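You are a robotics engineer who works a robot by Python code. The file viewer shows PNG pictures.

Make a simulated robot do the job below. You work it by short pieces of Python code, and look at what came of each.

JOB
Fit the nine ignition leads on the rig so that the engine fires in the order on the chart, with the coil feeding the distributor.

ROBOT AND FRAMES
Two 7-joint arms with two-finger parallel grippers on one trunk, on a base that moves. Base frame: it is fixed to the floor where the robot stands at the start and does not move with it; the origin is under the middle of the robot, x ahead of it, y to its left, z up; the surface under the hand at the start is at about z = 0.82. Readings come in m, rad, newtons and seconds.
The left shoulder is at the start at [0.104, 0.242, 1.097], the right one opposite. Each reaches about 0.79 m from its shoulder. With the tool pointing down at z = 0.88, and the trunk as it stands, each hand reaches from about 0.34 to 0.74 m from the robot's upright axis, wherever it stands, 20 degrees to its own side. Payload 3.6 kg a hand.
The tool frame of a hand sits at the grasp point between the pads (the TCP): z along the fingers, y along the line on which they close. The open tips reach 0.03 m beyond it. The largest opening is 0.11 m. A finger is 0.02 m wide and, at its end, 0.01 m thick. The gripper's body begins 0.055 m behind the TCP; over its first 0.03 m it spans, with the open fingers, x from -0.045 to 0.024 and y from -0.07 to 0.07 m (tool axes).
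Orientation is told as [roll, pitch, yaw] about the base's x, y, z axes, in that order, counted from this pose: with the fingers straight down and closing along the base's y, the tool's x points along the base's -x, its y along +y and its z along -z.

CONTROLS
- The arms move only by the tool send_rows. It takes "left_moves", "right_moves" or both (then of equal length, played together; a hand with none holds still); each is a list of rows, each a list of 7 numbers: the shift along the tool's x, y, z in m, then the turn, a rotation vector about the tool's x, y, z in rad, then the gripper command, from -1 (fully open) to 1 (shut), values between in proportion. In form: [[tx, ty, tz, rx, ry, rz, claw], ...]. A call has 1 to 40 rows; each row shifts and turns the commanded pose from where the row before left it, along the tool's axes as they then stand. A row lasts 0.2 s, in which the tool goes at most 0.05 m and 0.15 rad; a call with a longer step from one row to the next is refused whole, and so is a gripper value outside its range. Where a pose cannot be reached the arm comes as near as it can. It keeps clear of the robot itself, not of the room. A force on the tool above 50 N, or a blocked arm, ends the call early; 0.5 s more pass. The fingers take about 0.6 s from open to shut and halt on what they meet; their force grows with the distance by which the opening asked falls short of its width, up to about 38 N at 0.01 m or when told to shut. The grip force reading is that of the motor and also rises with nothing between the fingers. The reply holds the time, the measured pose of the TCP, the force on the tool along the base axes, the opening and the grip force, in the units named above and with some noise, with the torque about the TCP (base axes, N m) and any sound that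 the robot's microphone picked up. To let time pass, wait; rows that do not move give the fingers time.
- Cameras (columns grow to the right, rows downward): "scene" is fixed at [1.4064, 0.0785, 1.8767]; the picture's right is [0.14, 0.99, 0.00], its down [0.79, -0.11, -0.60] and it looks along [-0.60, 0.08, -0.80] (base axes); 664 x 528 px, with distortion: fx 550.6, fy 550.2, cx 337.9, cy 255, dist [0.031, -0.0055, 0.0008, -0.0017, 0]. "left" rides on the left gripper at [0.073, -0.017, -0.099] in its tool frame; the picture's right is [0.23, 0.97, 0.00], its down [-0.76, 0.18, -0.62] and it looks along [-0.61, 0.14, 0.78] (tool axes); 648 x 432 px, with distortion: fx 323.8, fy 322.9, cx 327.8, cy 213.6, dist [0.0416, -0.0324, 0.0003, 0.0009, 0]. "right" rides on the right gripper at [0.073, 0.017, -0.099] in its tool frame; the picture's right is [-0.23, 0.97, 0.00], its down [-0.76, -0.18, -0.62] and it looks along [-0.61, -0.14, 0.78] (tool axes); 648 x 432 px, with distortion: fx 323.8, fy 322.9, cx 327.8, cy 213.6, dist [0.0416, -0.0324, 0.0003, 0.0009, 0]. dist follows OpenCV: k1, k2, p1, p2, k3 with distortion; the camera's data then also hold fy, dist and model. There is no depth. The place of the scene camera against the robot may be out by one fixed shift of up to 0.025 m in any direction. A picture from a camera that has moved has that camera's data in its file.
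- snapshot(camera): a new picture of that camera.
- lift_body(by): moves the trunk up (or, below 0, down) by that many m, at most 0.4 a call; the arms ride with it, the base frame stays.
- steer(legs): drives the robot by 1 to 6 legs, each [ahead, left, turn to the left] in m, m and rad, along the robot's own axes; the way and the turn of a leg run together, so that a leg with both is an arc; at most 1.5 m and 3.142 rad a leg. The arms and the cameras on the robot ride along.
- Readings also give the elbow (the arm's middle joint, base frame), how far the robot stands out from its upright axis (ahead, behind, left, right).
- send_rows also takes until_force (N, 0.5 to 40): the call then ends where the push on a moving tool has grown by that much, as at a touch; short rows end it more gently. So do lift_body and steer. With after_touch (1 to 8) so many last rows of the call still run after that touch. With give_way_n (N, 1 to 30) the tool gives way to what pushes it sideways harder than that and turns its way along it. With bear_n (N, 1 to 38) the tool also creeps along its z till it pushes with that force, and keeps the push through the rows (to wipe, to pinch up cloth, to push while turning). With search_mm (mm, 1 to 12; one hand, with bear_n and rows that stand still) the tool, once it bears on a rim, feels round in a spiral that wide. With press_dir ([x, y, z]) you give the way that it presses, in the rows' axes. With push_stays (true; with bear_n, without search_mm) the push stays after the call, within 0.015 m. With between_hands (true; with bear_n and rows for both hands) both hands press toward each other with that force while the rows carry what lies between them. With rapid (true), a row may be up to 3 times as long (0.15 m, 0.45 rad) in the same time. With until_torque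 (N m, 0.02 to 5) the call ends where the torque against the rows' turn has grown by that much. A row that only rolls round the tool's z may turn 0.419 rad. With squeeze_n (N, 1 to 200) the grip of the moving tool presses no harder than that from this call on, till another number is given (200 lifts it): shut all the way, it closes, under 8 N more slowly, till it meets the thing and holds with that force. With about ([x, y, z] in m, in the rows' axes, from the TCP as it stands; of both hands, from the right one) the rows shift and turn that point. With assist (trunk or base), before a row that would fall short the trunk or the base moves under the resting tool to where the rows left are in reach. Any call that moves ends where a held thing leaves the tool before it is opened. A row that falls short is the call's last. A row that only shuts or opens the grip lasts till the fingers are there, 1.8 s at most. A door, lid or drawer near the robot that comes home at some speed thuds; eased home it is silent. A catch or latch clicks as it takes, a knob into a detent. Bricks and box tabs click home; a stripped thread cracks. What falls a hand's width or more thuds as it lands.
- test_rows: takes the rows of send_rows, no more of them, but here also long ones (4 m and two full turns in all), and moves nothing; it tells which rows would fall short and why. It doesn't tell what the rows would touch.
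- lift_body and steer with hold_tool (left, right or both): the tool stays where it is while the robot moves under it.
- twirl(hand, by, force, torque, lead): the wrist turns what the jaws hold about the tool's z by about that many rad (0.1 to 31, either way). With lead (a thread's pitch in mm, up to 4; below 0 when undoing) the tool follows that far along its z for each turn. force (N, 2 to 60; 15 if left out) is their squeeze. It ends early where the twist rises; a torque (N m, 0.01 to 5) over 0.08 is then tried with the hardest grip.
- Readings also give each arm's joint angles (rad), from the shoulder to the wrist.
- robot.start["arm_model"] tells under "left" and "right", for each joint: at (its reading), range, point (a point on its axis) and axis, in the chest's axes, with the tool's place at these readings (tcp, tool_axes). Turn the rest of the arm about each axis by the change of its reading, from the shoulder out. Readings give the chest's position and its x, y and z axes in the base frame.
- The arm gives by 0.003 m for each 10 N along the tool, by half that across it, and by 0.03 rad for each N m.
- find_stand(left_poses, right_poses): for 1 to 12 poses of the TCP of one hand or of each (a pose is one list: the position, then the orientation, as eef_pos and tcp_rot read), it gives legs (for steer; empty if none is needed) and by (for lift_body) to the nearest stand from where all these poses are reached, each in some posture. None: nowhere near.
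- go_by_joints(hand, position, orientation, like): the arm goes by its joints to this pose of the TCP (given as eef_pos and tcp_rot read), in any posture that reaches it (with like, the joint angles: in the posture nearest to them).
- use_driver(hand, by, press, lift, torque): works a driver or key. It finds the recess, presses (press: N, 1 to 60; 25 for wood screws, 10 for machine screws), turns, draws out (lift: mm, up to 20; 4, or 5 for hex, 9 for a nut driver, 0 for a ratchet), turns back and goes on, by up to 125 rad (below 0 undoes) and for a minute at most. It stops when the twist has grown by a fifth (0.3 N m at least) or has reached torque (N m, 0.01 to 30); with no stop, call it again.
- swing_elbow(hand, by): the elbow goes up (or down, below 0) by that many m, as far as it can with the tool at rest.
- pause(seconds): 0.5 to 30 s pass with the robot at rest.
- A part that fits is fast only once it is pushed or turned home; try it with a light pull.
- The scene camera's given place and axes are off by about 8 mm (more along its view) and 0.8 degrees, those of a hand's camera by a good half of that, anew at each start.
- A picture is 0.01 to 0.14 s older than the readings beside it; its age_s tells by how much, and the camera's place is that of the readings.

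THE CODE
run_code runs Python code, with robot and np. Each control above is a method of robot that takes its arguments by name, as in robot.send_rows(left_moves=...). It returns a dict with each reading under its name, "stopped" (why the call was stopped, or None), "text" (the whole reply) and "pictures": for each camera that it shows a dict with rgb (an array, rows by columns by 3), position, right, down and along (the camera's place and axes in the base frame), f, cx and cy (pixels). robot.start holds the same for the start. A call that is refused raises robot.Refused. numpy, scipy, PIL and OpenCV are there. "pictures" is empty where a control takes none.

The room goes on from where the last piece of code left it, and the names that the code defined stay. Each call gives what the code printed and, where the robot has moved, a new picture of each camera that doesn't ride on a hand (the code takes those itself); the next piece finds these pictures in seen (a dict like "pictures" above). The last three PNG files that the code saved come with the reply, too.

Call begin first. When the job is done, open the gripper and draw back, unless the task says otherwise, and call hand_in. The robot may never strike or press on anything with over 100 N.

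Request:
begin()

```text
The code runs in /workdir/runs/start0.
time_s: 0.0
left_eef_pos: [0.4291, 0.2906, 1.1047]
left_tcp_rot: [0.001, 0.0, 0.001]
left_contact_force: [0.2, 0.0, -0.2]
left_wrist_torque: [0.01, 0.04, -0.02]
left_width: 0.1101
left_gripper_force: 0.0
left_joint angles: [2.66, 1.025, -1.953, 1.96, 2.861, -2.176, 1.663]
left_elbow: [0.2339, 0.4927, 1.2294]
right_eef_pos: [0.4104, -0.0388, 1.1959]
right_tcp_rot: [0.0, 0.001, -0.001]
right_contact_force: [0.1, 0.8, -0.3]
right_wrist_torque: [0.01, 0.01, 0.0]
right_width: 0.1098
right_gripper_force: 0.1
right_joint angles: [2.599, 0.295, -1.616, 1.566, -1.571, 2.18, -2.583]
right_elbow: [0.3223, -0.3074, 1.3146]
trunk travel left (down, up): [-0.215, 0.548]
robot x, y, heading: [0.0004, 0.0009, 0.002]
stands out: [0.483, 0.281, 0.567, 0.365]
chest position: [0.0851, 0.0001, 1.1017]
chest axes: [[0.972, 0.0, -0.2349], [0.0, 1.0, -0.0001], [0.2349, 0.0001, 0.972]]
at 0 s; pictures: scene
```

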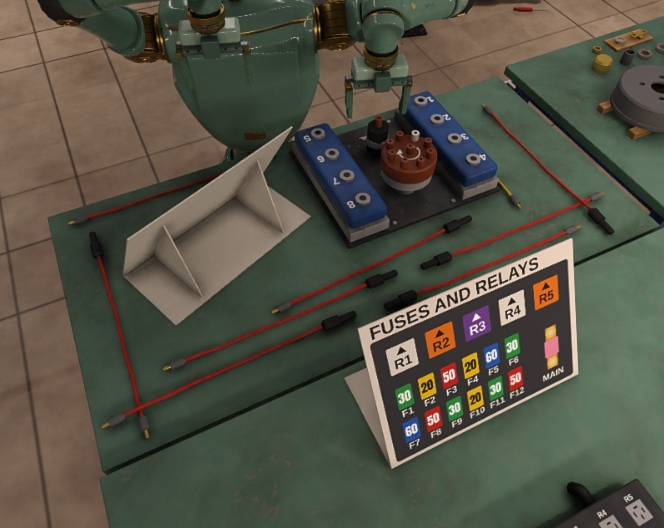

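```python
from PIL import Image
import cv2, json
print(robot.start.keys())
print(robot.start['arm_model'])
def save(p, name, scale=1):
    im=Image.fromarray(p['rgb'])
    if scale!=1: im=im.resize((int(im.width*scale),int(im.height*scale)),Image.LANCZOS)
    im.save(name)
s=robot.start['pictures']['scene']
print({k:v for k,v in s.items() if k!='rgb'})
save(s,'scene.png',2.4)
for c in ['left','right']:
    r=robot.snapshot(camera=c)
    p=r['pictures'][c]
    print({k:v for k,v in p.items() if k!='rgb'})
    save(p,c+'.png',2)
print(r.keys())
```

```text
dict_keys(['stopped', 'text', 'time_s', 'left_eef_pos', 'left_tcp_rot', 'left_contact_force', 'left_wrist_torque', 'left_width', 'left_gripper_force', 'left_joint angles', 'left_elbow', 'right_eef_pos', 'right_tcp_rot', 'right_contact_force', 'right_wrist_torque', 'right_width', 'right_gripper_force', 'right_joint angles', 'right_elbow', 'trunk travel left (down, up)', 'robot x, y, heading', 'stands out', 'chest position', 'chest axes', 'pictures', 'arm_model'])
{'left': {'at': [2.66041, 1.02398, -1.95285, 1.95983, 2.8599, -2.17643, 1.6626], 'range': [[-1.15192, 2.96706], [-0.40143, 2.56563], [-2.56563, 2.56563], [0.03491, 2.51327], [-2.86234, 2.86234], [-2.86234, 2.86234], [-3.00197, 3.00197]], 'point': [[0.0193, 0.1735, 0.0002], [0.0193, 0.2416, 0.0002], [0.0418, 0.3215, 0.0433], [0.1146, 0.494, 0.1595], [0.1799, 0.4407, 0.2069], [0.2883, 0.2898, 0.2688], [0.3013, 0.2899, 0.2153]], 'axis': [[0.0, -1.0, -0.0001], [-0.8867, -0.0001, 0.4623], [-0.2404, -0.8542, -0.4611], [0.6755, 0.194, -0.7114], [-0.5538, 0.7704, -0.3158], [-0.9561, 0.0778, 0.2827], [-0.2359, -0.0005, 0.9718]], 'slides': [False, False, False, False, False, False, False], 'tcp': [0.3331, 0.2899, 0.0841], 'tool_axes': [[-0.9718, -0.0015, -0.2359], [-0.0016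, 1.0, 0.0001], [0.2359, 0.0005, -0.9718]]}, 'right': {'at': [2.59932, 0.29531, -1.61687, 1.56521, -1.57149, 2.17939, -2.58239], 'range': [[-1.15192, 2.96706], [-0.40143, 2.56563], [-2.56563, 2.56563], [0.03491, 2.51327], [-2.86234, 2.86234], [-2.86234, 2.86234], [-3.00197, 3.00197]], 'point': [[0.0193, -0.1738, 0.0001], [0.0193, -0.2419, 0.0001], [0.0655, -0.2691, 0.0768], [0.1788, -0.3048, 0.2624], [0.2108, -0.2256, 0.3075], [0.2485, -0.0387, 0.3526], [0.2613, -0.0387, 0.2991]], 'axis': [[0.0, -1.0, -0.0001], [0.8568, 0.0001, -0.5156], [0.4933, -0.2912, 0.8197], [-0.849, 0.044, 0.5266], [0.1922, 0.954, 0.2302], [-0.3296, 0.734, -0.5938], [0.2344, 0.0002, -0.9721]], 'slides': [False, False, False, False, False, False, False], 'tcp': [0.293, -0.0387, 0.1679], 'tool_axes': [[-0.9721, -0.0003, -0.2344], [-0.0004, 1.0, 0.0001], [0.2344, 0.0002, -0.9721]]}}
{'position': array([1.4064, 0.0785, 1.8767]), 'right': array([0.1397, 0.9902, 0.    ]), 'down': array([ 0.7894, -0.1114, -0.6037]), 'along': array([-0.5978,  0.0843, -0.7972]), 'f': 550.6, 'cx': 337.9, 'cy': 255.0, 'fy': 550.2, 'dist': array([ 0.031 , -0.0055,  0.0008, -0.0017,  0.    ]), 'model': 'radial', 'age_s': 0.094}
{'position': array([0.3556, 0.2719, 1.2032]), 'right': array([-0.2286,  0.9735,  0.0011]), 'down': array([0.762 , 0.1781, 0.6227]), 'along': array([ 0.6059,  0.1432, -0.7825]), 'f': 323.8, 'cx': 327.8, 'cy': 213.6, 'fy': 322.9, 'dist': array([ 0.0416, -0.0324,  0.0003,  0.0009,  0.    ]), 'model': 'radial', 'age_s': 0.087}
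{'position': array([ 0.3361, -0.0215,  1.294 ]), 'right': array([ 2.265e-01,  9.740e-01, -5.000e-04]), 'down': array([ 0.7627, -0.177 ,  0.622 ]), 'along': array([ 0.6057, -0.1414, -0.783 ]), 'f': 323.8, 'cx': 327.8, 'cy': 213.6, 'fy': 322.9, 'dist': array([ 0.0416, -0.0324,  0.0003,  0.0009,  0.    ]), 'model': 'radial', 'age_s': 0.102}
dict_keys(['stopped', 'text', 'taken', 'pictures'])
at 0 s; pictures: scene.png, left.png, right.png
```

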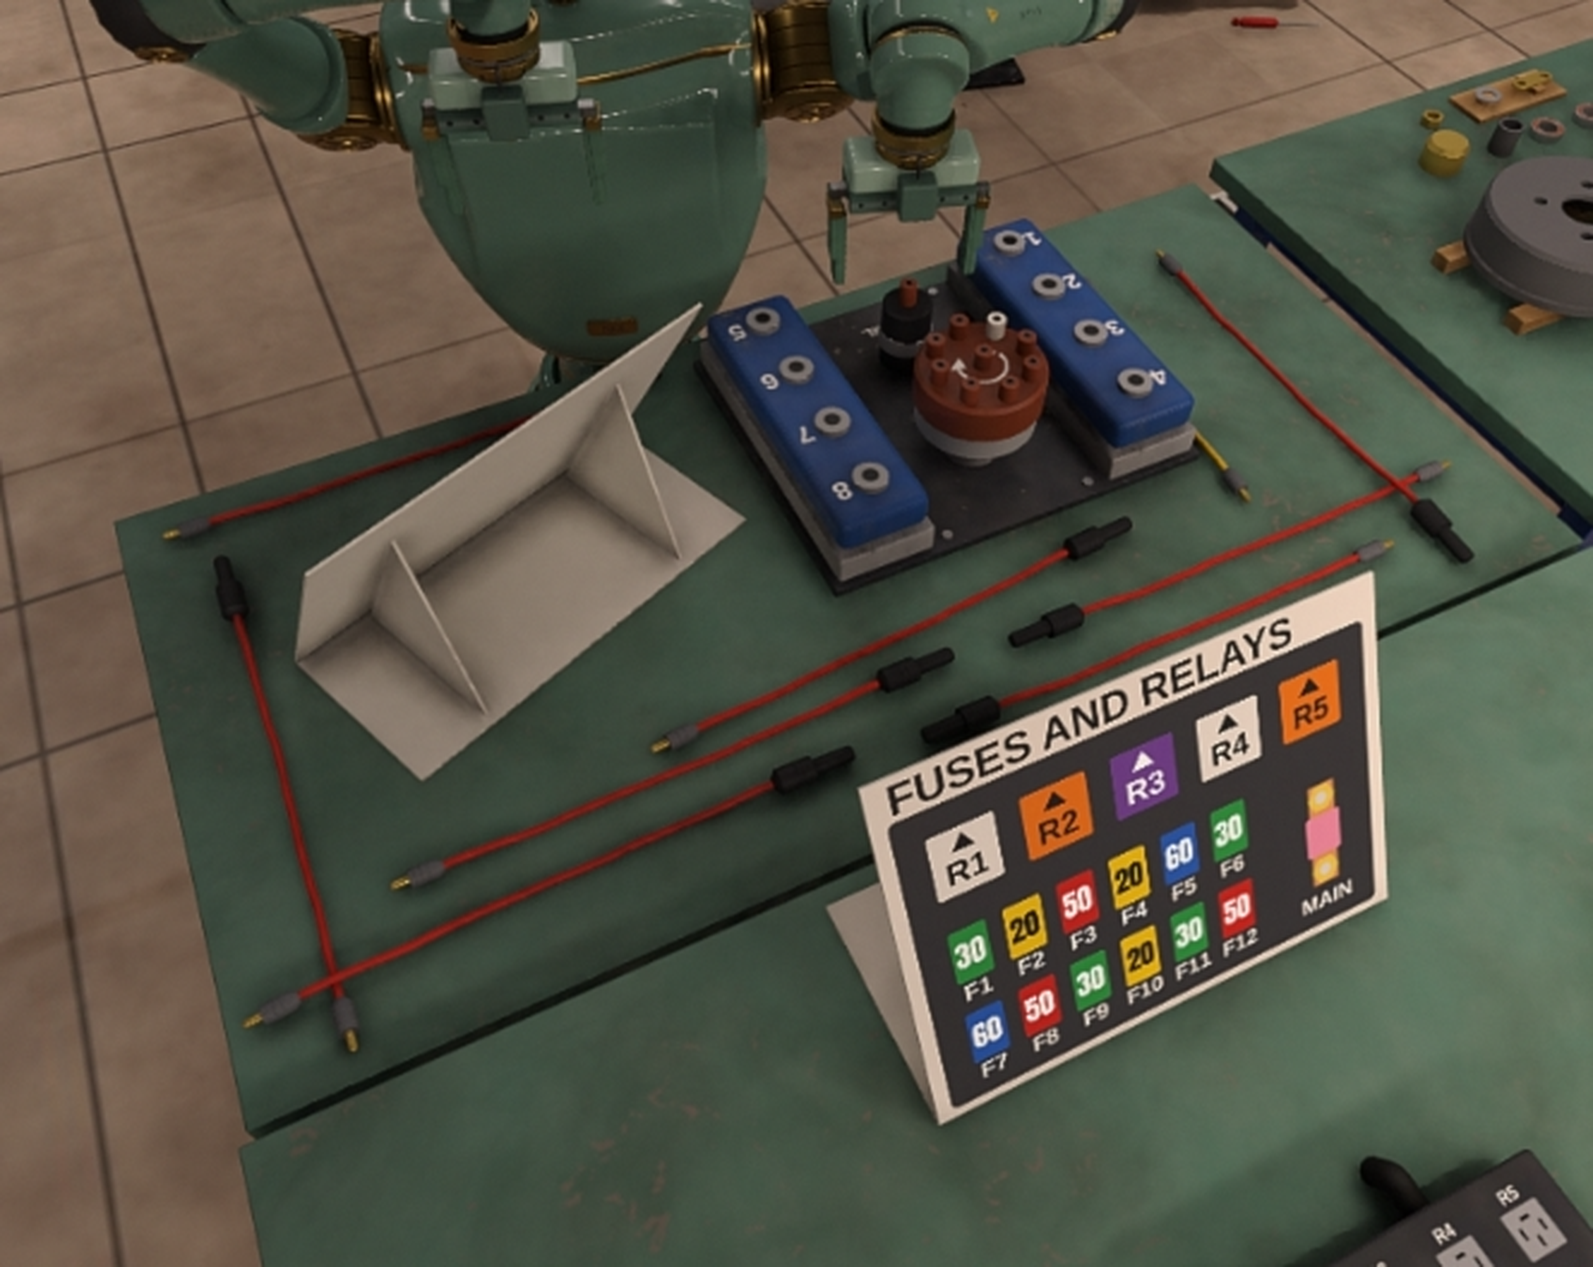

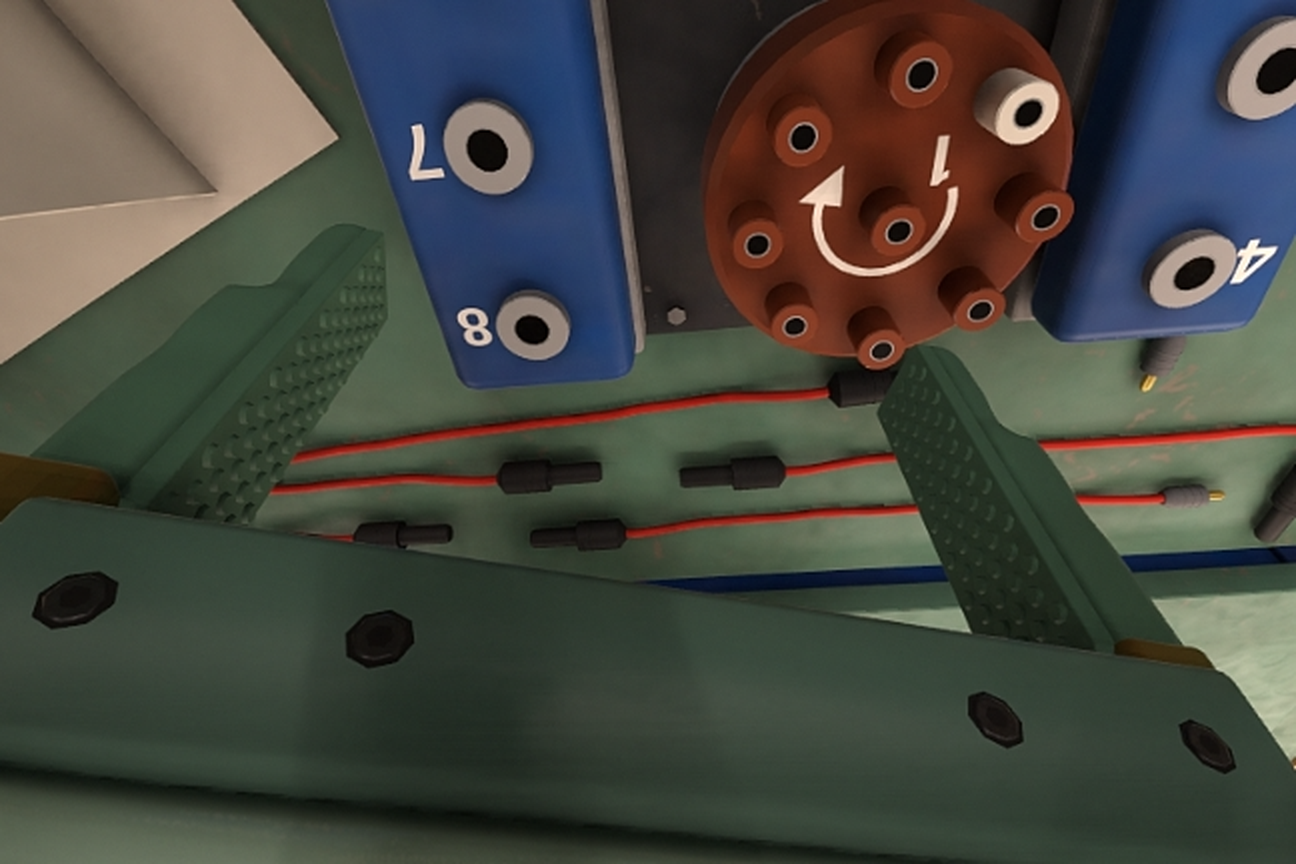

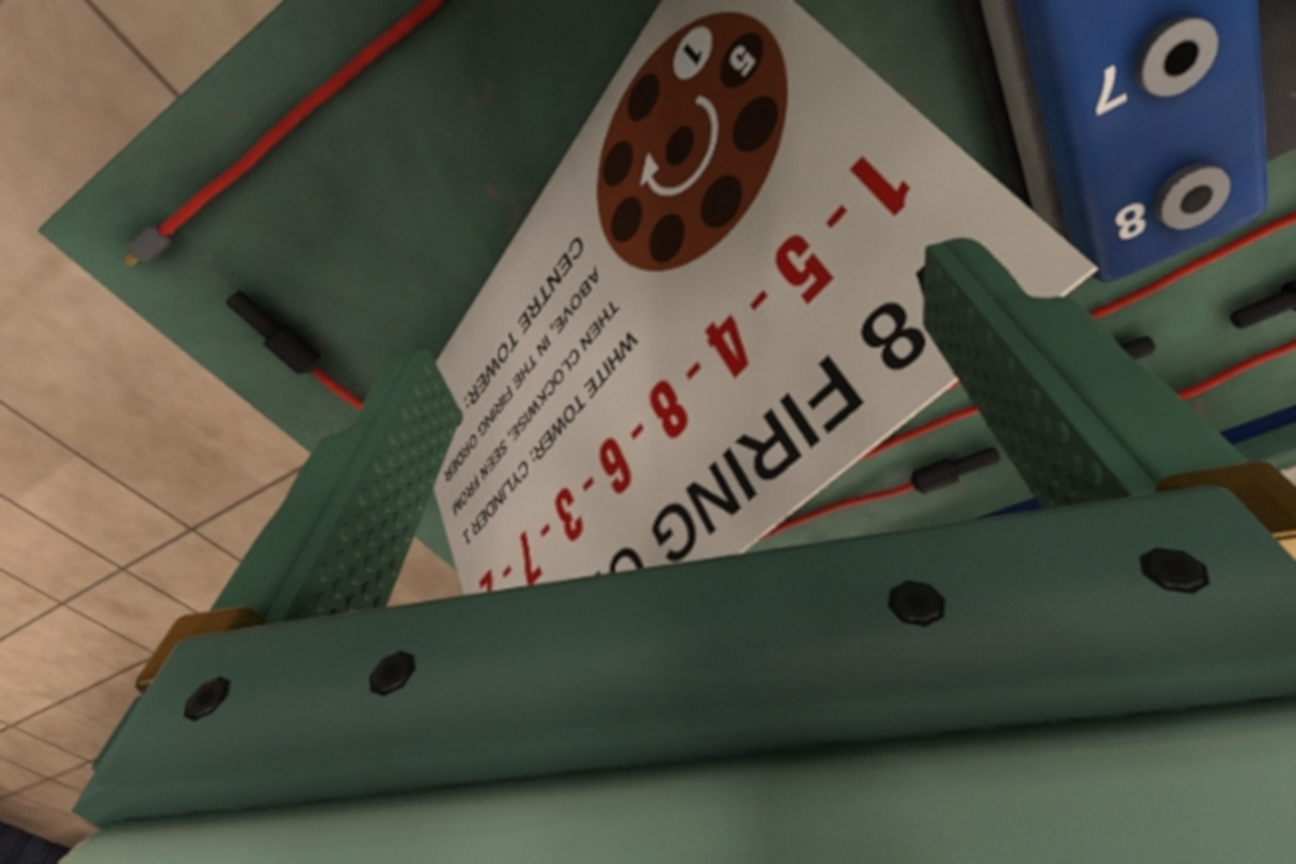

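```python
import time
lib = r'''
import numpy as np, cv2
from PIL import Image, ImageDraw
from scipy.spatial.transform import Rotation as Ro
np.set_printoptions(precision=4, suppress=True, linewidth=150)
R0=np.diag([-1.,1,-1])
def rpy2R(r): return Ro.from_euler('xyz',r).as_matrix()@R0
def R2rpy(R): return Ro.from_matrix(R@R0.T).as_euler('xyz')
def unit(v):
    v=np.array(v,float); return v/np.linalg.norm(v)
def Kof(p): return np.array([[p['f'],0,p['cx']],[0,p['fy'],p['cy']],[0,0,1.]])
def Rc(p): return np.array([p['right'],p['down'],p['along']]).T
def ray(p,uv):
    n=cv2.undistortPoints(np.array([[uv]],float),Kof(p),np.array(p['dist'],float))[0,0]
    return np.array(p['position'],float), unit(Rc(p)@np.array([n[0],n[1],1]))
def onz(p,uv,z):
    o,d=ray(p,uv); return o+d*(z-o[2])/d[2]
def proj(p,X):
    X=np.atleast_2d(np.array(X,float))
    c=(X-p['position'])@Rc(p)
    uv,_=cv2.projectPoints(c,np.zeros(3),np.zeros(3),Kof(p),np.array(p['dist'],float))
    return uv[:,0,:] if len(X)>1 else uv[0,0]
def tri(obs):
    A=np.zeros((3,3));b=np.zeros(3)
    for p,uv in obs:
        o,d=ray(p,uv);M=np.eye(3)-np.outer(d,d);A+=M;b+=M@o
    X=np.linalg.solve(A,b)
    return X,[float(np.round(np.linalg.norm(proj(p,X)-uv),1)) for p,uv in obs]
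'''
open('lib0.py','w').write(lib); exec(lib)
S=robot.start['pictures']['scene']
L0=robot.snapshot(camera='left')['pictures']['left']
def sp(u,v): return ((u+.5)/2.4-.5,(v+.5)/2.4-.5)
def lp(u,v): return ((u+.5)/2-.5,(v+.5)/2-.5)
for n,a,b in [('7',(833,420),(487,149)),('8',(870,475),(532,327)),('4',(1136,380),(1195,272)),('ctr',(984,352),(898,231)),('white',(996,319),(1028,113)),('yel',(1247,497),(1146,388)),('boot',(1011,640),(681,477))]:
    print(n,tri([(S,sp(*a)),(L0,lp(*b))]))
for n,a in dict(c1=(116,523),c2=(250,1130),c3=(1200,185),c4=(1590,540),ch1=(297,662),ch2=(423,779),ch3=(745,519)).items():
    print(n,onz(S,sp(*a),0.82))
```

```text
7 (array([0.4477, 0.2289, 0.9225]), [2.8, 8.9])
8 (array([0.5276, 0.2548, 0.9202]), [2.4, 5.9])
4 (array([0.4294, 0.5583, 0.9123]), [1.6, 5.0])
ctr (array([0.4259, 0.3869, 0.9696]), [2.6, 8.6])
white (array([0.3789, 0.4104, 0.9692]), [2.5, 9.9])
yel (array([0.5337, 0.6672, 0.8284]), [0.9, 1.9])
boot (array([0.6854, 0.3729, 0.8342]), [1.5, 2.2])
c1 [ 0.3953 -0.5137  0.82  ]
c2 [ 1.0467 -0.3052  0.82  ]
c3 [-0.0173  0.7983  0.82  ]
c4 [0.6327 1.0046 0.82  ]
ch1 [ 0.6036 -0.3121  0.82  ]
ch2 [ 0.753  -0.1872  0.82  ]
ch3 [0.4807 0.1377 0.82  ]
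at 0 s; pictures: none, as the robot has not moved
```

```python
lib1 = r'''
ST={}
GR={'left':-1.0,'right':-1.0}
def upd(r):
    for k,v in r.items():
        if k not in('pictures',): ST[k]=v
    return r
def pose(h): return np.array(ST[h+'_eef_pos'],float), rpy2R(ST[h+'_tcp_rot'])
def w2g(w): return float(np.clip(1-2*w/0.11,-1,1))
def mkrows(p,R,wps,g,v=0.04,w=0.12):
    rows=[]
    for wp in wps:
        p1=np.array(wp[0],float) if wp[0] is not None else p
        R1=wp[1] if wp[1] is not None else R
        if len(wp)>2 and wp[2] is not None: g=wp[2]
        rv=Ro.from_matrix(R.T@R1).as_rotvec()
        n=int(max(1,np.ceil(np.linalg.norm(p1-p)/v),np.ceil(np.linalg.norm(rv)/w)))
        dp=(p1-p)/n; dR=Ro.from_rotvec(rv/n).as_matrix()
        for i in range(n):
            rows.append([*map(float,R.T@dp),*map(float,rv/n),float(g)])
            R=R@dR
        p=p1
    return rows,g
def brief(h,r=None):
    r=r or ST
    print(h,'t',ST['time_s'],'pos',np.array(ST[h+'_eef_pos']),'rpy',np.degrees(ST[h+'_tcp_rot']).round(1),'F',ST[h+'_contact_force'],'w',ST[h+'_width'],'gf',ST[h+'_gripper_force'],'stop:',r.get('stopped'))
def go(h,wps,v=0.04,w=0.12,quiet=False,**kw):
    p,R=pose(h)
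    rows,g=mkrows(p,R,wps,GR[h],v,w)
    for i in range(0,len(rows),40):
        r=upd(robot.send_rows(**{h+'_moves':rows[i:i+40]},**kw))
        GR[h]=rows[i:i+40][-1][-1]
        if r['stopped']: break
    if not quiet or r['stopped']: brief(h,r)
    return r
def test(h,wps,v=0.3,w=0.6):
    p,R=pose(h)
    rows,g=mkrows(p,R,wps,GR[h],v,w)
    r=robot.test_rows(**{h+'_moves':rows})
    return r
def grip(h,wd,n=1,**kw):
    g=w2g(wd); GR[h]=g
    r=upd(robot.send_rows(**{h+'_moves':[[0,0,0,0,0,0,g]]*n},**kw)); brief(h,r); return r
PICS={}
def snap(c,name=None,scale=2,sv=True):
    p=robot.snapshot(camera=c)['pictures'][c]
    p=dict(p); p['st']=dict(ST)
    if name:
        PICS[name]=p
        if sv: save(p,name+'.png',scale)
    return p
def save(p, name, scale=1):
    im=Image.fromarray(p['rgb'])
    if scale!=1: im=im.resize((int(im.width*scale),int(im.height*scale)),Image.LANCZOS)
    im.save(name)
def E(r,p,y): return rpy2R(np.radians([r,p,y]))
def lp(u,v,s=2): return ((u+.5)/s-.5,(v+.5)/s-.5)
'''
open('lib1.py','w').write(lib1); exec(lib1)
upd(robot.start)
r=test('right',[([0.30,-0.12,1.15],E(0,-25,-10))]); print(r['text'])
r=test('left',[([0.36,0.40,1.15],E(0,25,17))]); print(r['text'])
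```

```text
every row is in reach
left hand would fall short: row 1 (row 1: joint 5 at its end (1 is at the shoulder); short by 0.132 m and 0.506 rad; another posture of the arm reaches the last pose; with assist the robot looks for a place from which the rows are in reach)
at 0 s; pictures: scene
```

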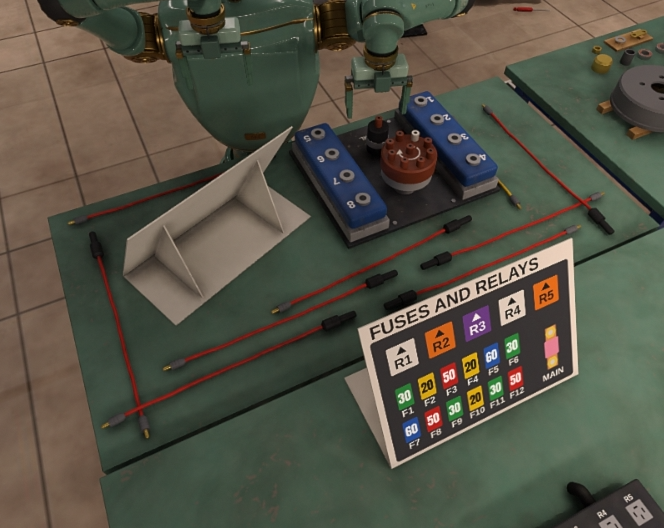

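```python
lib2 = r'''
AM=robot.start['arm_model']
def _rot(a,t):
    K=np.array([[0,-a[2],a[1]],[a[2],0,-a[0]],[-a[1],a[0],0]]); return np.eye(3)+np.sin(t)*K+(1-np.cos(t))*K@K
MD={h:dict(at=np.array(AM[h]['at']),rng=np.array(AM[h]['range']),pt=np.array(AM[h]['point']),ax=np.array([unit(a) for a in AM[h]['axis']]),tcp=np.array(AM[h]['tcp']),R=Ro.from_matrix(np.array(AM[h]['tool_axes']).T).as_matrix()) for h in AM}
def chest(): return np.array(ST['chest position']),Ro.from_matrix(np.array(ST['chest axes']).T).as_matrix()
def fk(h,q,ch=None):
    m=MD[h]; t,R=ch if ch is not None else chest()
    P=[];A=[]
    for i in range(7):
        P.append(R@m['pt'][i]+t);A.append(R@m['ax'][i])
        Ri=_rot(m['ax'][i],q[i]-m['at'][i])
        t=t+R@(m['pt'][i]-Ri@m['pt'][i]); R=R@Ri
    return R@m['tcp']+t,R@m['R'],np.array(P),np.array(A)
def ik(h,p,R,q0,ch=None,it=60,center=0.0):
    m=MD[h];q=np.array(q0,float);lo,hi=m['rng'][:,0],m['rng'][:,1];mid=(lo+hi)/2;half=(hi-lo)/2
    ch=ch if ch is not None else chest()
    for k in range(it):
        x,Rx,P,A=fk(h,q,ch)
        e=np.r_[p-x,0.3*Ro.from_matrix(R@Rx.T).as_rotvec()]
        err=np.linalg.norm(e)
        if err<2e-4 and (center==0 or k>it-10): break
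        J=np.vstack([np.cross(A,x-P).T,0.3*A.T])
        Ji=J.T@np.linalg.inv(J@J.T+(1e-5+0.02*err**2)*np.eye(6))
        dq=Ji@e
        if center and k<it-10:
            s=(q-mid)/half
            dq+=(np.eye(7)-Ji@J)@(-center*s**5)
        n=np.abs(dq).max()
        if n>0.4: dq*=0.4/n
        q=np.clip(q+dq,lo,hi)
    return q,err
def margin(h,q):
    r=MD[h]['rng'];return float(np.minimum(q-r[:,0],r[:,1]-q).min())
def postures(h,p,R,n=25,ch=None,seed=0):
    rs=np.random.RandomState(seed);r=MD[h]['rng'];out=[]
    for i in range(n):
        q0=r[:,0]+(r[:,1]-r[:,0])*(0.1+0.8*rs.rand(7))
        q,e=ik(h,np.array(p,float),R,q0,ch,center=0.3)
        if e<1e-3 and not any(np.abs(q-o).max()<0.35 for o in out): out.append(q)
    out.sort(key=lambda q:-margin(h,q))
    return out
def showpost(h,p,R,ch=None,n=25):
    o=postures(h,p,R,n,ch)
    for q in o: print(q.round(2),'m',round(margin(h,q),2),'elbow',fk(h,q,ch)[2][3].round(2))
    return o
def qnow(h): return np.array(ST[h+'_joint angles'])
def gj(h,p,R,like=None):
    kw={} if like is None else dict(like=[float(x) for x in like])
    r=upd(robot.go_by_joints(hand=h,position=[float(x) for x in p],orientation=[float(x) for x in R2rpy(R)],**kw)); brief(h,r); return r
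'''
open('lib2.py','w').write(lib2); exec(lib2)
for h in ['left','right']: print(fk(h,qnow(h))[:2],pose(h))
r=go('right',[([0.30,-0.12,1.15],E(0,-25,-10))])
print(r['text'])
p=snap('right','r1',sv=False)
Image.fromarray(p['rgb']).rotate(180).resize((1296,864),Image.LANCZOS).save('r1.png')
t=time.time()
for R in [E(0,0,0),E(0,25,17),E(0,-38,17)@_rot([0,0,1],np.pi)]:
    print('--');showpost('left',[0.40,0.40,1.15],R)
print(time.time()-t)
```

```text
(array([0.4284, 0.29  , 1.1049]), array([[-1.    , -0.0025, -0.0004],
       [-0.0025,  1.    , -0.0013],
       [ 0.0004, -0.0013, -1.    ]])) (array([0.4291, 0.2906, 1.1047]), array([[-1.   , -0.001, -0.   ],
       [-0.001,  1.   ,  0.001],
       [ 0.   ,  0.001, -1.   ]]))
(array([ 0.4089, -0.0384,  1.196 ]), array([[-1.    , -0.0021, -0.0015],
       [-0.0021,  1.    , -0.0003],
       [ 0.0015, -0.0003, -1.    ]])) (array([ 0.4104, -0.0388,  1.1959]), array([[-1.   ,  0.001, -0.001],
       [ 0.001,  1.   ,  0.   ],
       [ 0.001,  0.   , -1.   ]]))
right t 1.4 pos [ 0.2999 -0.1187  1.1482] rpy [  0.2 -25.1  -9.9] F [-0.5, -0.2, 0.3] w 0.1098 gf 0.0 stop: None
time_s: 1.4
left_eef_pos: [0.4292, 0.291, 1.1048]
left_tcp_rot: [0.001, 0.0, 0.001]
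left_contact_force: [0.6, -0.4, 0.0]
left_wrist_torque: [-0.03, -0.01, -0.01]
left_width: 0.1101
left_gripper_force: 0.1
left_joint angles: [2.66, 1.025, -1.953, 1.958, 2.861, -2.178, 1.662]
left_elbow: [0.2339, 0.4927, 1.2294]
right_eef_pos: [0.2999, -0.1187, 1.1482]
right_tcp_rot: [0.003, -0.438, -0.173]
right_contact_force: [-0.5, -0.2, 0.3]
right_wrist_torque: [0.0, -0.02, 0.0]
right_width: 0.1098
right_gripper_force: 0.0
right_joint angles: [2.688, 0.588, -1.36, 2.351, -1.67, 2.079, -1.871]
right_elbow: [0.2747, -0.389, 1.3133]
right joints allow a turn about the tool's z of: [5.061, -1.047]
trunk travel left (down, up): [-0.215, 0.548]
robot x, y, heading: [0.0004, 0.0009, 0.002]
stands out: [0.483, 0.281, 0.567, 0.456]
chest position: [0.0851, 0.0002, 1.1018]
chest axes: [[0.972, 0.0, -0.2348], [0.0, 1.0, -0.0001], [0.2348, 0.0001, 0.972]]
--
[ 0.29  2.28  0.22  1.82 -1.46  1.97  2.83] m 0.18 elbow [0.12 0.47 1.31]
--
[-0.02  2.37  0.27  1.54 -2.76 -2.48  1.47] m 0.1 elbow [0.19 0.45 1.31]
[ 2.55 -0.31  1.84  1.54 -0.37  2.4   1.34] m 0.09 elbow [0.34 0.17 1.3 ]
[ 2.52 -0.32  1.81  1.54 -1.66 -2.42  0.01] m 0.08 elbow [0.34 0.17 1.29]
--
[ 0.8   2.01  0.05  2.3   2.24 -1.65 -1.67] m 0.22 elbow [0.06 0.52 1.23]
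[ 2.16  1.49 -1.07  2.3   2.47 -2.39 -1.22] m 0.22 elbow [0.15 0.55 1.13]
[ 0.19  1.66  0.85  2.3   2.38 -2.21 -1.34] m 0.22 elbow [0.13 0.55 1.15]
[ 2.24  1.49 -1.15  2.3  -2.47  2.37  0.12] m 0.22 elbow [0.14 0.55 1.13]
[ 0.81  2.1  -0.01  2.3  -1.8   1.53  0.51] m 0.22 elbow [0.04 0.51 1.25]
[ 0.33  1.68  0.69  2.3  -2.29  2.17  0.25] m 0.22 elbow [0.12 0.55 1.15]
2.7334084510803223
at 1 s; pictures: scene, r1.png
```

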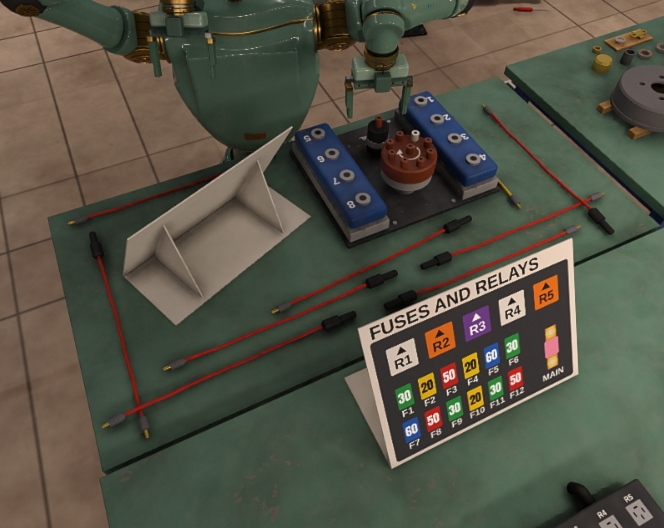

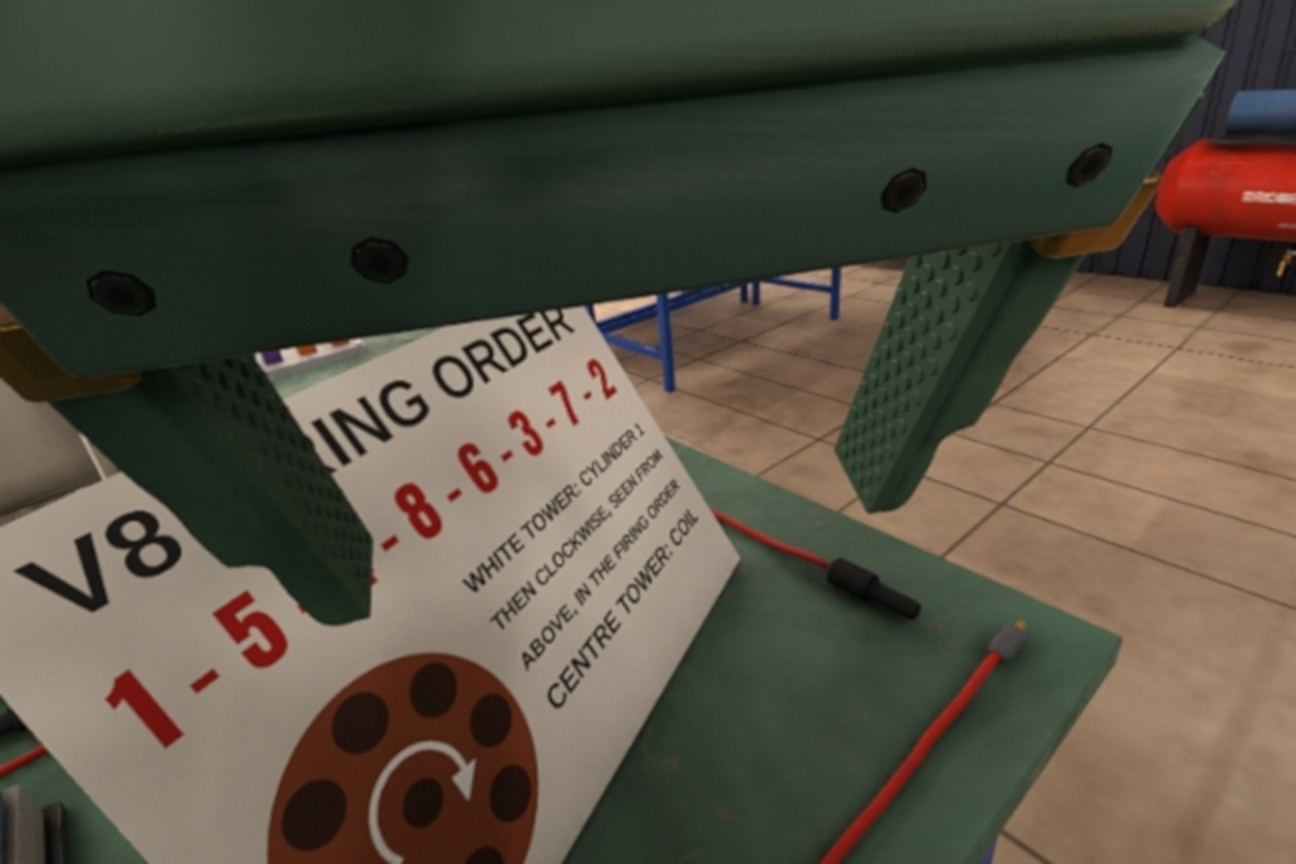

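```python
lib3=r'''
def T(az,tilt,cam='up',spin=0):
    # tool z leans by tilt (deg) from straight down toward azimuth az
    R=E(0,-tilt,az)
    if cam=='up': R=R@_rot([0,0,1],np.pi)
    return R@_rot([0,0,1],np.radians(spin))
TH=np.radians(17.4); U=np.array([np.cos(TH),np.sin(TH),0]); V=np.array([-np.sin(TH),np.cos(TH),0]); Z=np.array([0,0,1.])
def uv(u,v,z): return u*U+v*V+z*Z
def touv(X): X=np.array(X); return np.stack([X@U,X@V,X@Z],-1)
def lift(by,**kw):
    r=upd(robot.lift_body(by=float(by),**kw)); print('chest',ST['chest position'],ST['chest axes'][0],r['stopped']); return r
'''
open('lib3.py','w').write(lib3); exec(lib3)
lift(0.18)
brief('left');brief('right')
o=showpost('left',[0.38,0.36,1.2],T(17,38))
```

```text
chest [0.0288, 0.0001, 1.2807] [0.997, 0.0, -0.0771] None
left t 4.2 pos [0.4287 0.2904 1.283 ] rpy [ 0.1 -0.1 -0.1] F [0.5, -0.2, -0.1] w 0.1101 gf 0.1 stop: None
right t 4.2 pos [ 0.2998 -0.1199  1.3293] rpy [  0.  -24.8  -9.8] F [0.3, 0.3, 0.4] w 0.1098 gf 0.0 stop: None
[ 1.27  1.49 -0.86  2.5   1.82 -1.95 -1.26] m 0.01 elbow [0.1  0.55 1.28]
[ 0.12  1.9   0.13  2.5   1.67 -1.45 -1.34] m 0.01 elbow [0.07 0.54 1.39]
[ 0.16  2.04  0.04  2.5  -2.23  1.27  1.08] m 0.01 elbow [0.07 0.52 1.42]
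[ 1.46  1.5  -1.06  2.5  -2.58  1.93  0.63] m 0.01 elbow [0.1  0.55 1.28]
[ 0.61  1.02 -0.    2.5   2.84  2.86 -0.3 ] m 0.0 elbow [0.16 0.51 1.15]
at 4 s; pictures: scene
```

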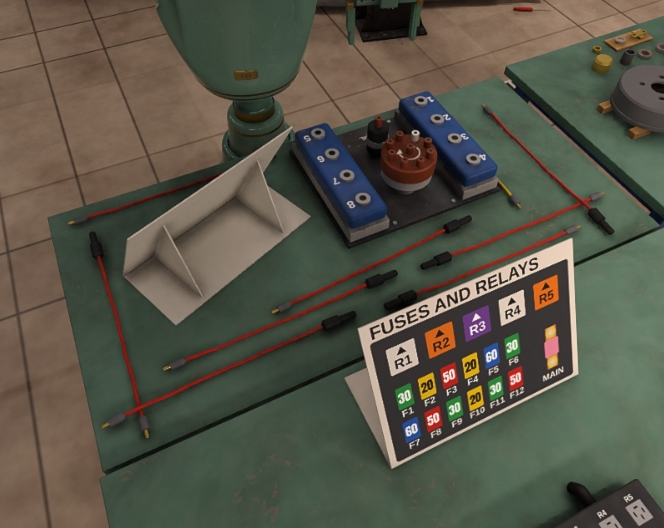

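```python
o=showpost('left',[0.40,0.38,1.2],T(17,20))
q,e=ik('left',np.array([0.40,0.38,1.2]),T(17,20),[1.5,1.3,-1.1,2.2,2.0,-1.95,-1.2],center=0.3);print(q,e)
gj('left',[0.40,0.38,1.2],T(17,20),like=q)
print(qnow('left'))
p=snap('left','a0')
```

```text
[-0.13  1.96  0.37  2.18  2.1  -1.53 -1.63] m 0.33 elbow [0.1  0.53 1.4 ]
[ 1.74  1.39 -1.32  2.18  2.18 -2.07 -1.38] m 0.33 elbow [0.13 0.54 1.29]
[ 1.96  1.4  -1.55  2.19 -2.31  2.01  0.4 ] m 0.33 elbow [0.13 0.54 1.31]
[-0.05  2.08  0.21  2.19 -1.8   1.36  0.66] m 0.33 elbow [0.1  0.51 1.43]
[ 1.7877  1.3952 -1.3643  2.1847  2.1749 -2.0598 -1.3867] 7.528108946761812e-09
left t 7.4 pos [0.4001 0.3799 1.1989] rpy [  -0.2   20.1 -163.2] F [-0.2, 0.4, 0.2] w 0.1101 gf 0.1 stop: None
[ 1.843  1.395 -1.421  2.183  2.173 -2.051 -1.395]
at 7 s; pictures: scene, a0.png
```

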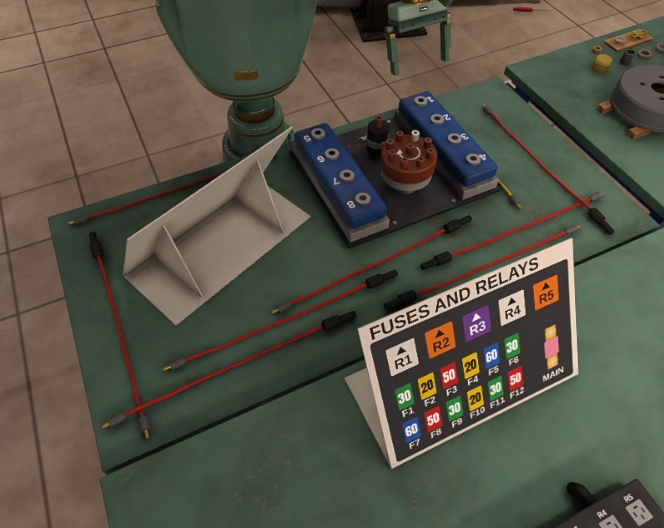

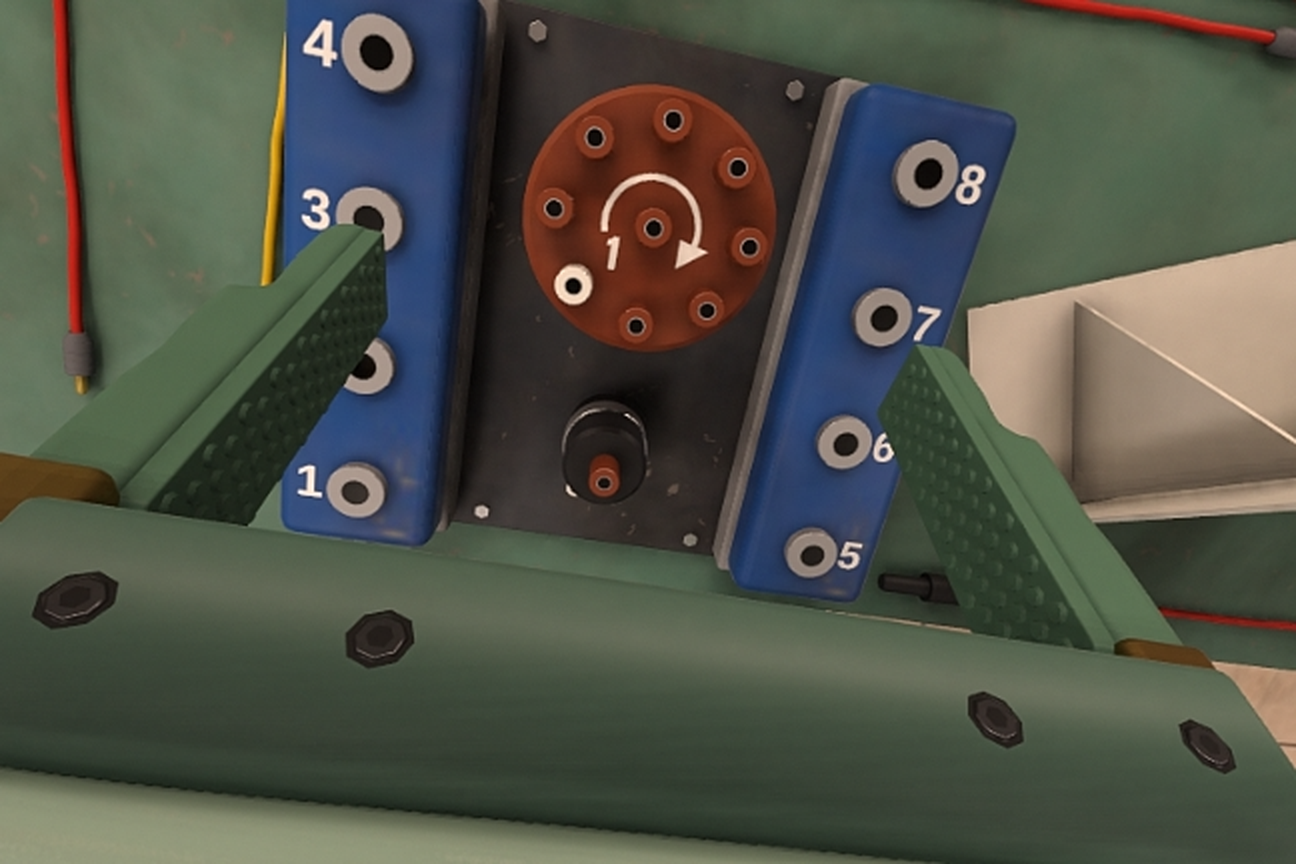

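```python
lib4=r'''
def lookpose(h,X,R,d,off=(0,-0.15)):
    # TCP position so that X is seen at distance d at normalised picture offset off
    s=1 if h=='left' else -1
    c=np.array([0.073,-0.017*s,-0.099]);rt=np.array([0.23*s,0.97,0]);dn=np.array([-0.76,0.18*s,-0.62]);al=np.array([-0.61,0.14*s,0.78])
    v=unit(al+off[0]*rt+off[1]*dn)
    return np.array(X)-R@(c+d*v)
def ok(h,wps):
    t=test(h,wps,v=0.1,w=0.3)['text']; return t.startswith('every'),t
def sheet(names,out,cols=3,scale=1):
    ims=[PICS[n]['rgb'] if isinstance(n,str) else n for n in names]
    while len(ims)%cols: ims.append(np.zeros_like(ims[0]))
    im=Image.fromarray(np.vstack([np.hstack(ims[i:i+cols]) for i in range(0,len(ims),cols)]))
    if scale!=1: im=im.resize((int(im.width*scale),int(im.height*scale)),Image.LANCZOS)
    im.save(out)
'''
open('lib4.py','w').write(lib4); exec(lib4)
C=np.array([0.42,0.385,0.965])
views=[(T(17,20),0.27),(T(17,0),0.27),(T(17,0),0.36),(T(-25,10),0.28),(T(-60,20),0.28),(T(-60,45),0.26),(T(-40,35,'up',-30),0.3),(T(-90,20),0.28),(T(-20,20),0.4),(T(50,10),0.3),(T(70,0),0.28),(T(17,10),0.25)]
names=['a0']
for i,(R,d) in enumerate(views):
    p=lookpose('left',C,R,d,(0,-0.12))
    g,t=ok('left',[(p,R)])
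    print(i,p,g,'' if g else t[:150])
    if g and p[2]>1.05:
        go('left',[(p,R)],quiet=True); upd(robot.pause(seconds=0.5)); snap('left',f'a{i+1}',sv=False); names.append(f'a{i+1}')
sheet(names,'sheet.png')
```

```text
0 [0.4326 0.4043 1.11  ] True 
1 [0.479  0.4185 1.0952] True 
2 [0.5202 0.4421 1.1716] True 
3 [0.4686 0.3799 1.1139] True 
4 [0.4436 0.376  1.1197] True 
5 [0.4103 0.429  1.0942] True 
6 [0.4266 0.4534 1.1278] True 
7 [0.4359 0.3654 1.1197] True 
8 [0.4706 0.3986 1.2366] True 
9 [0.4403 0.4376 1.1325] True 
10 [0.4294 0.4575 1.1037] True 
11 [0.4502 0.4072 1.0862] True
at 35 s; pictures: scene
```

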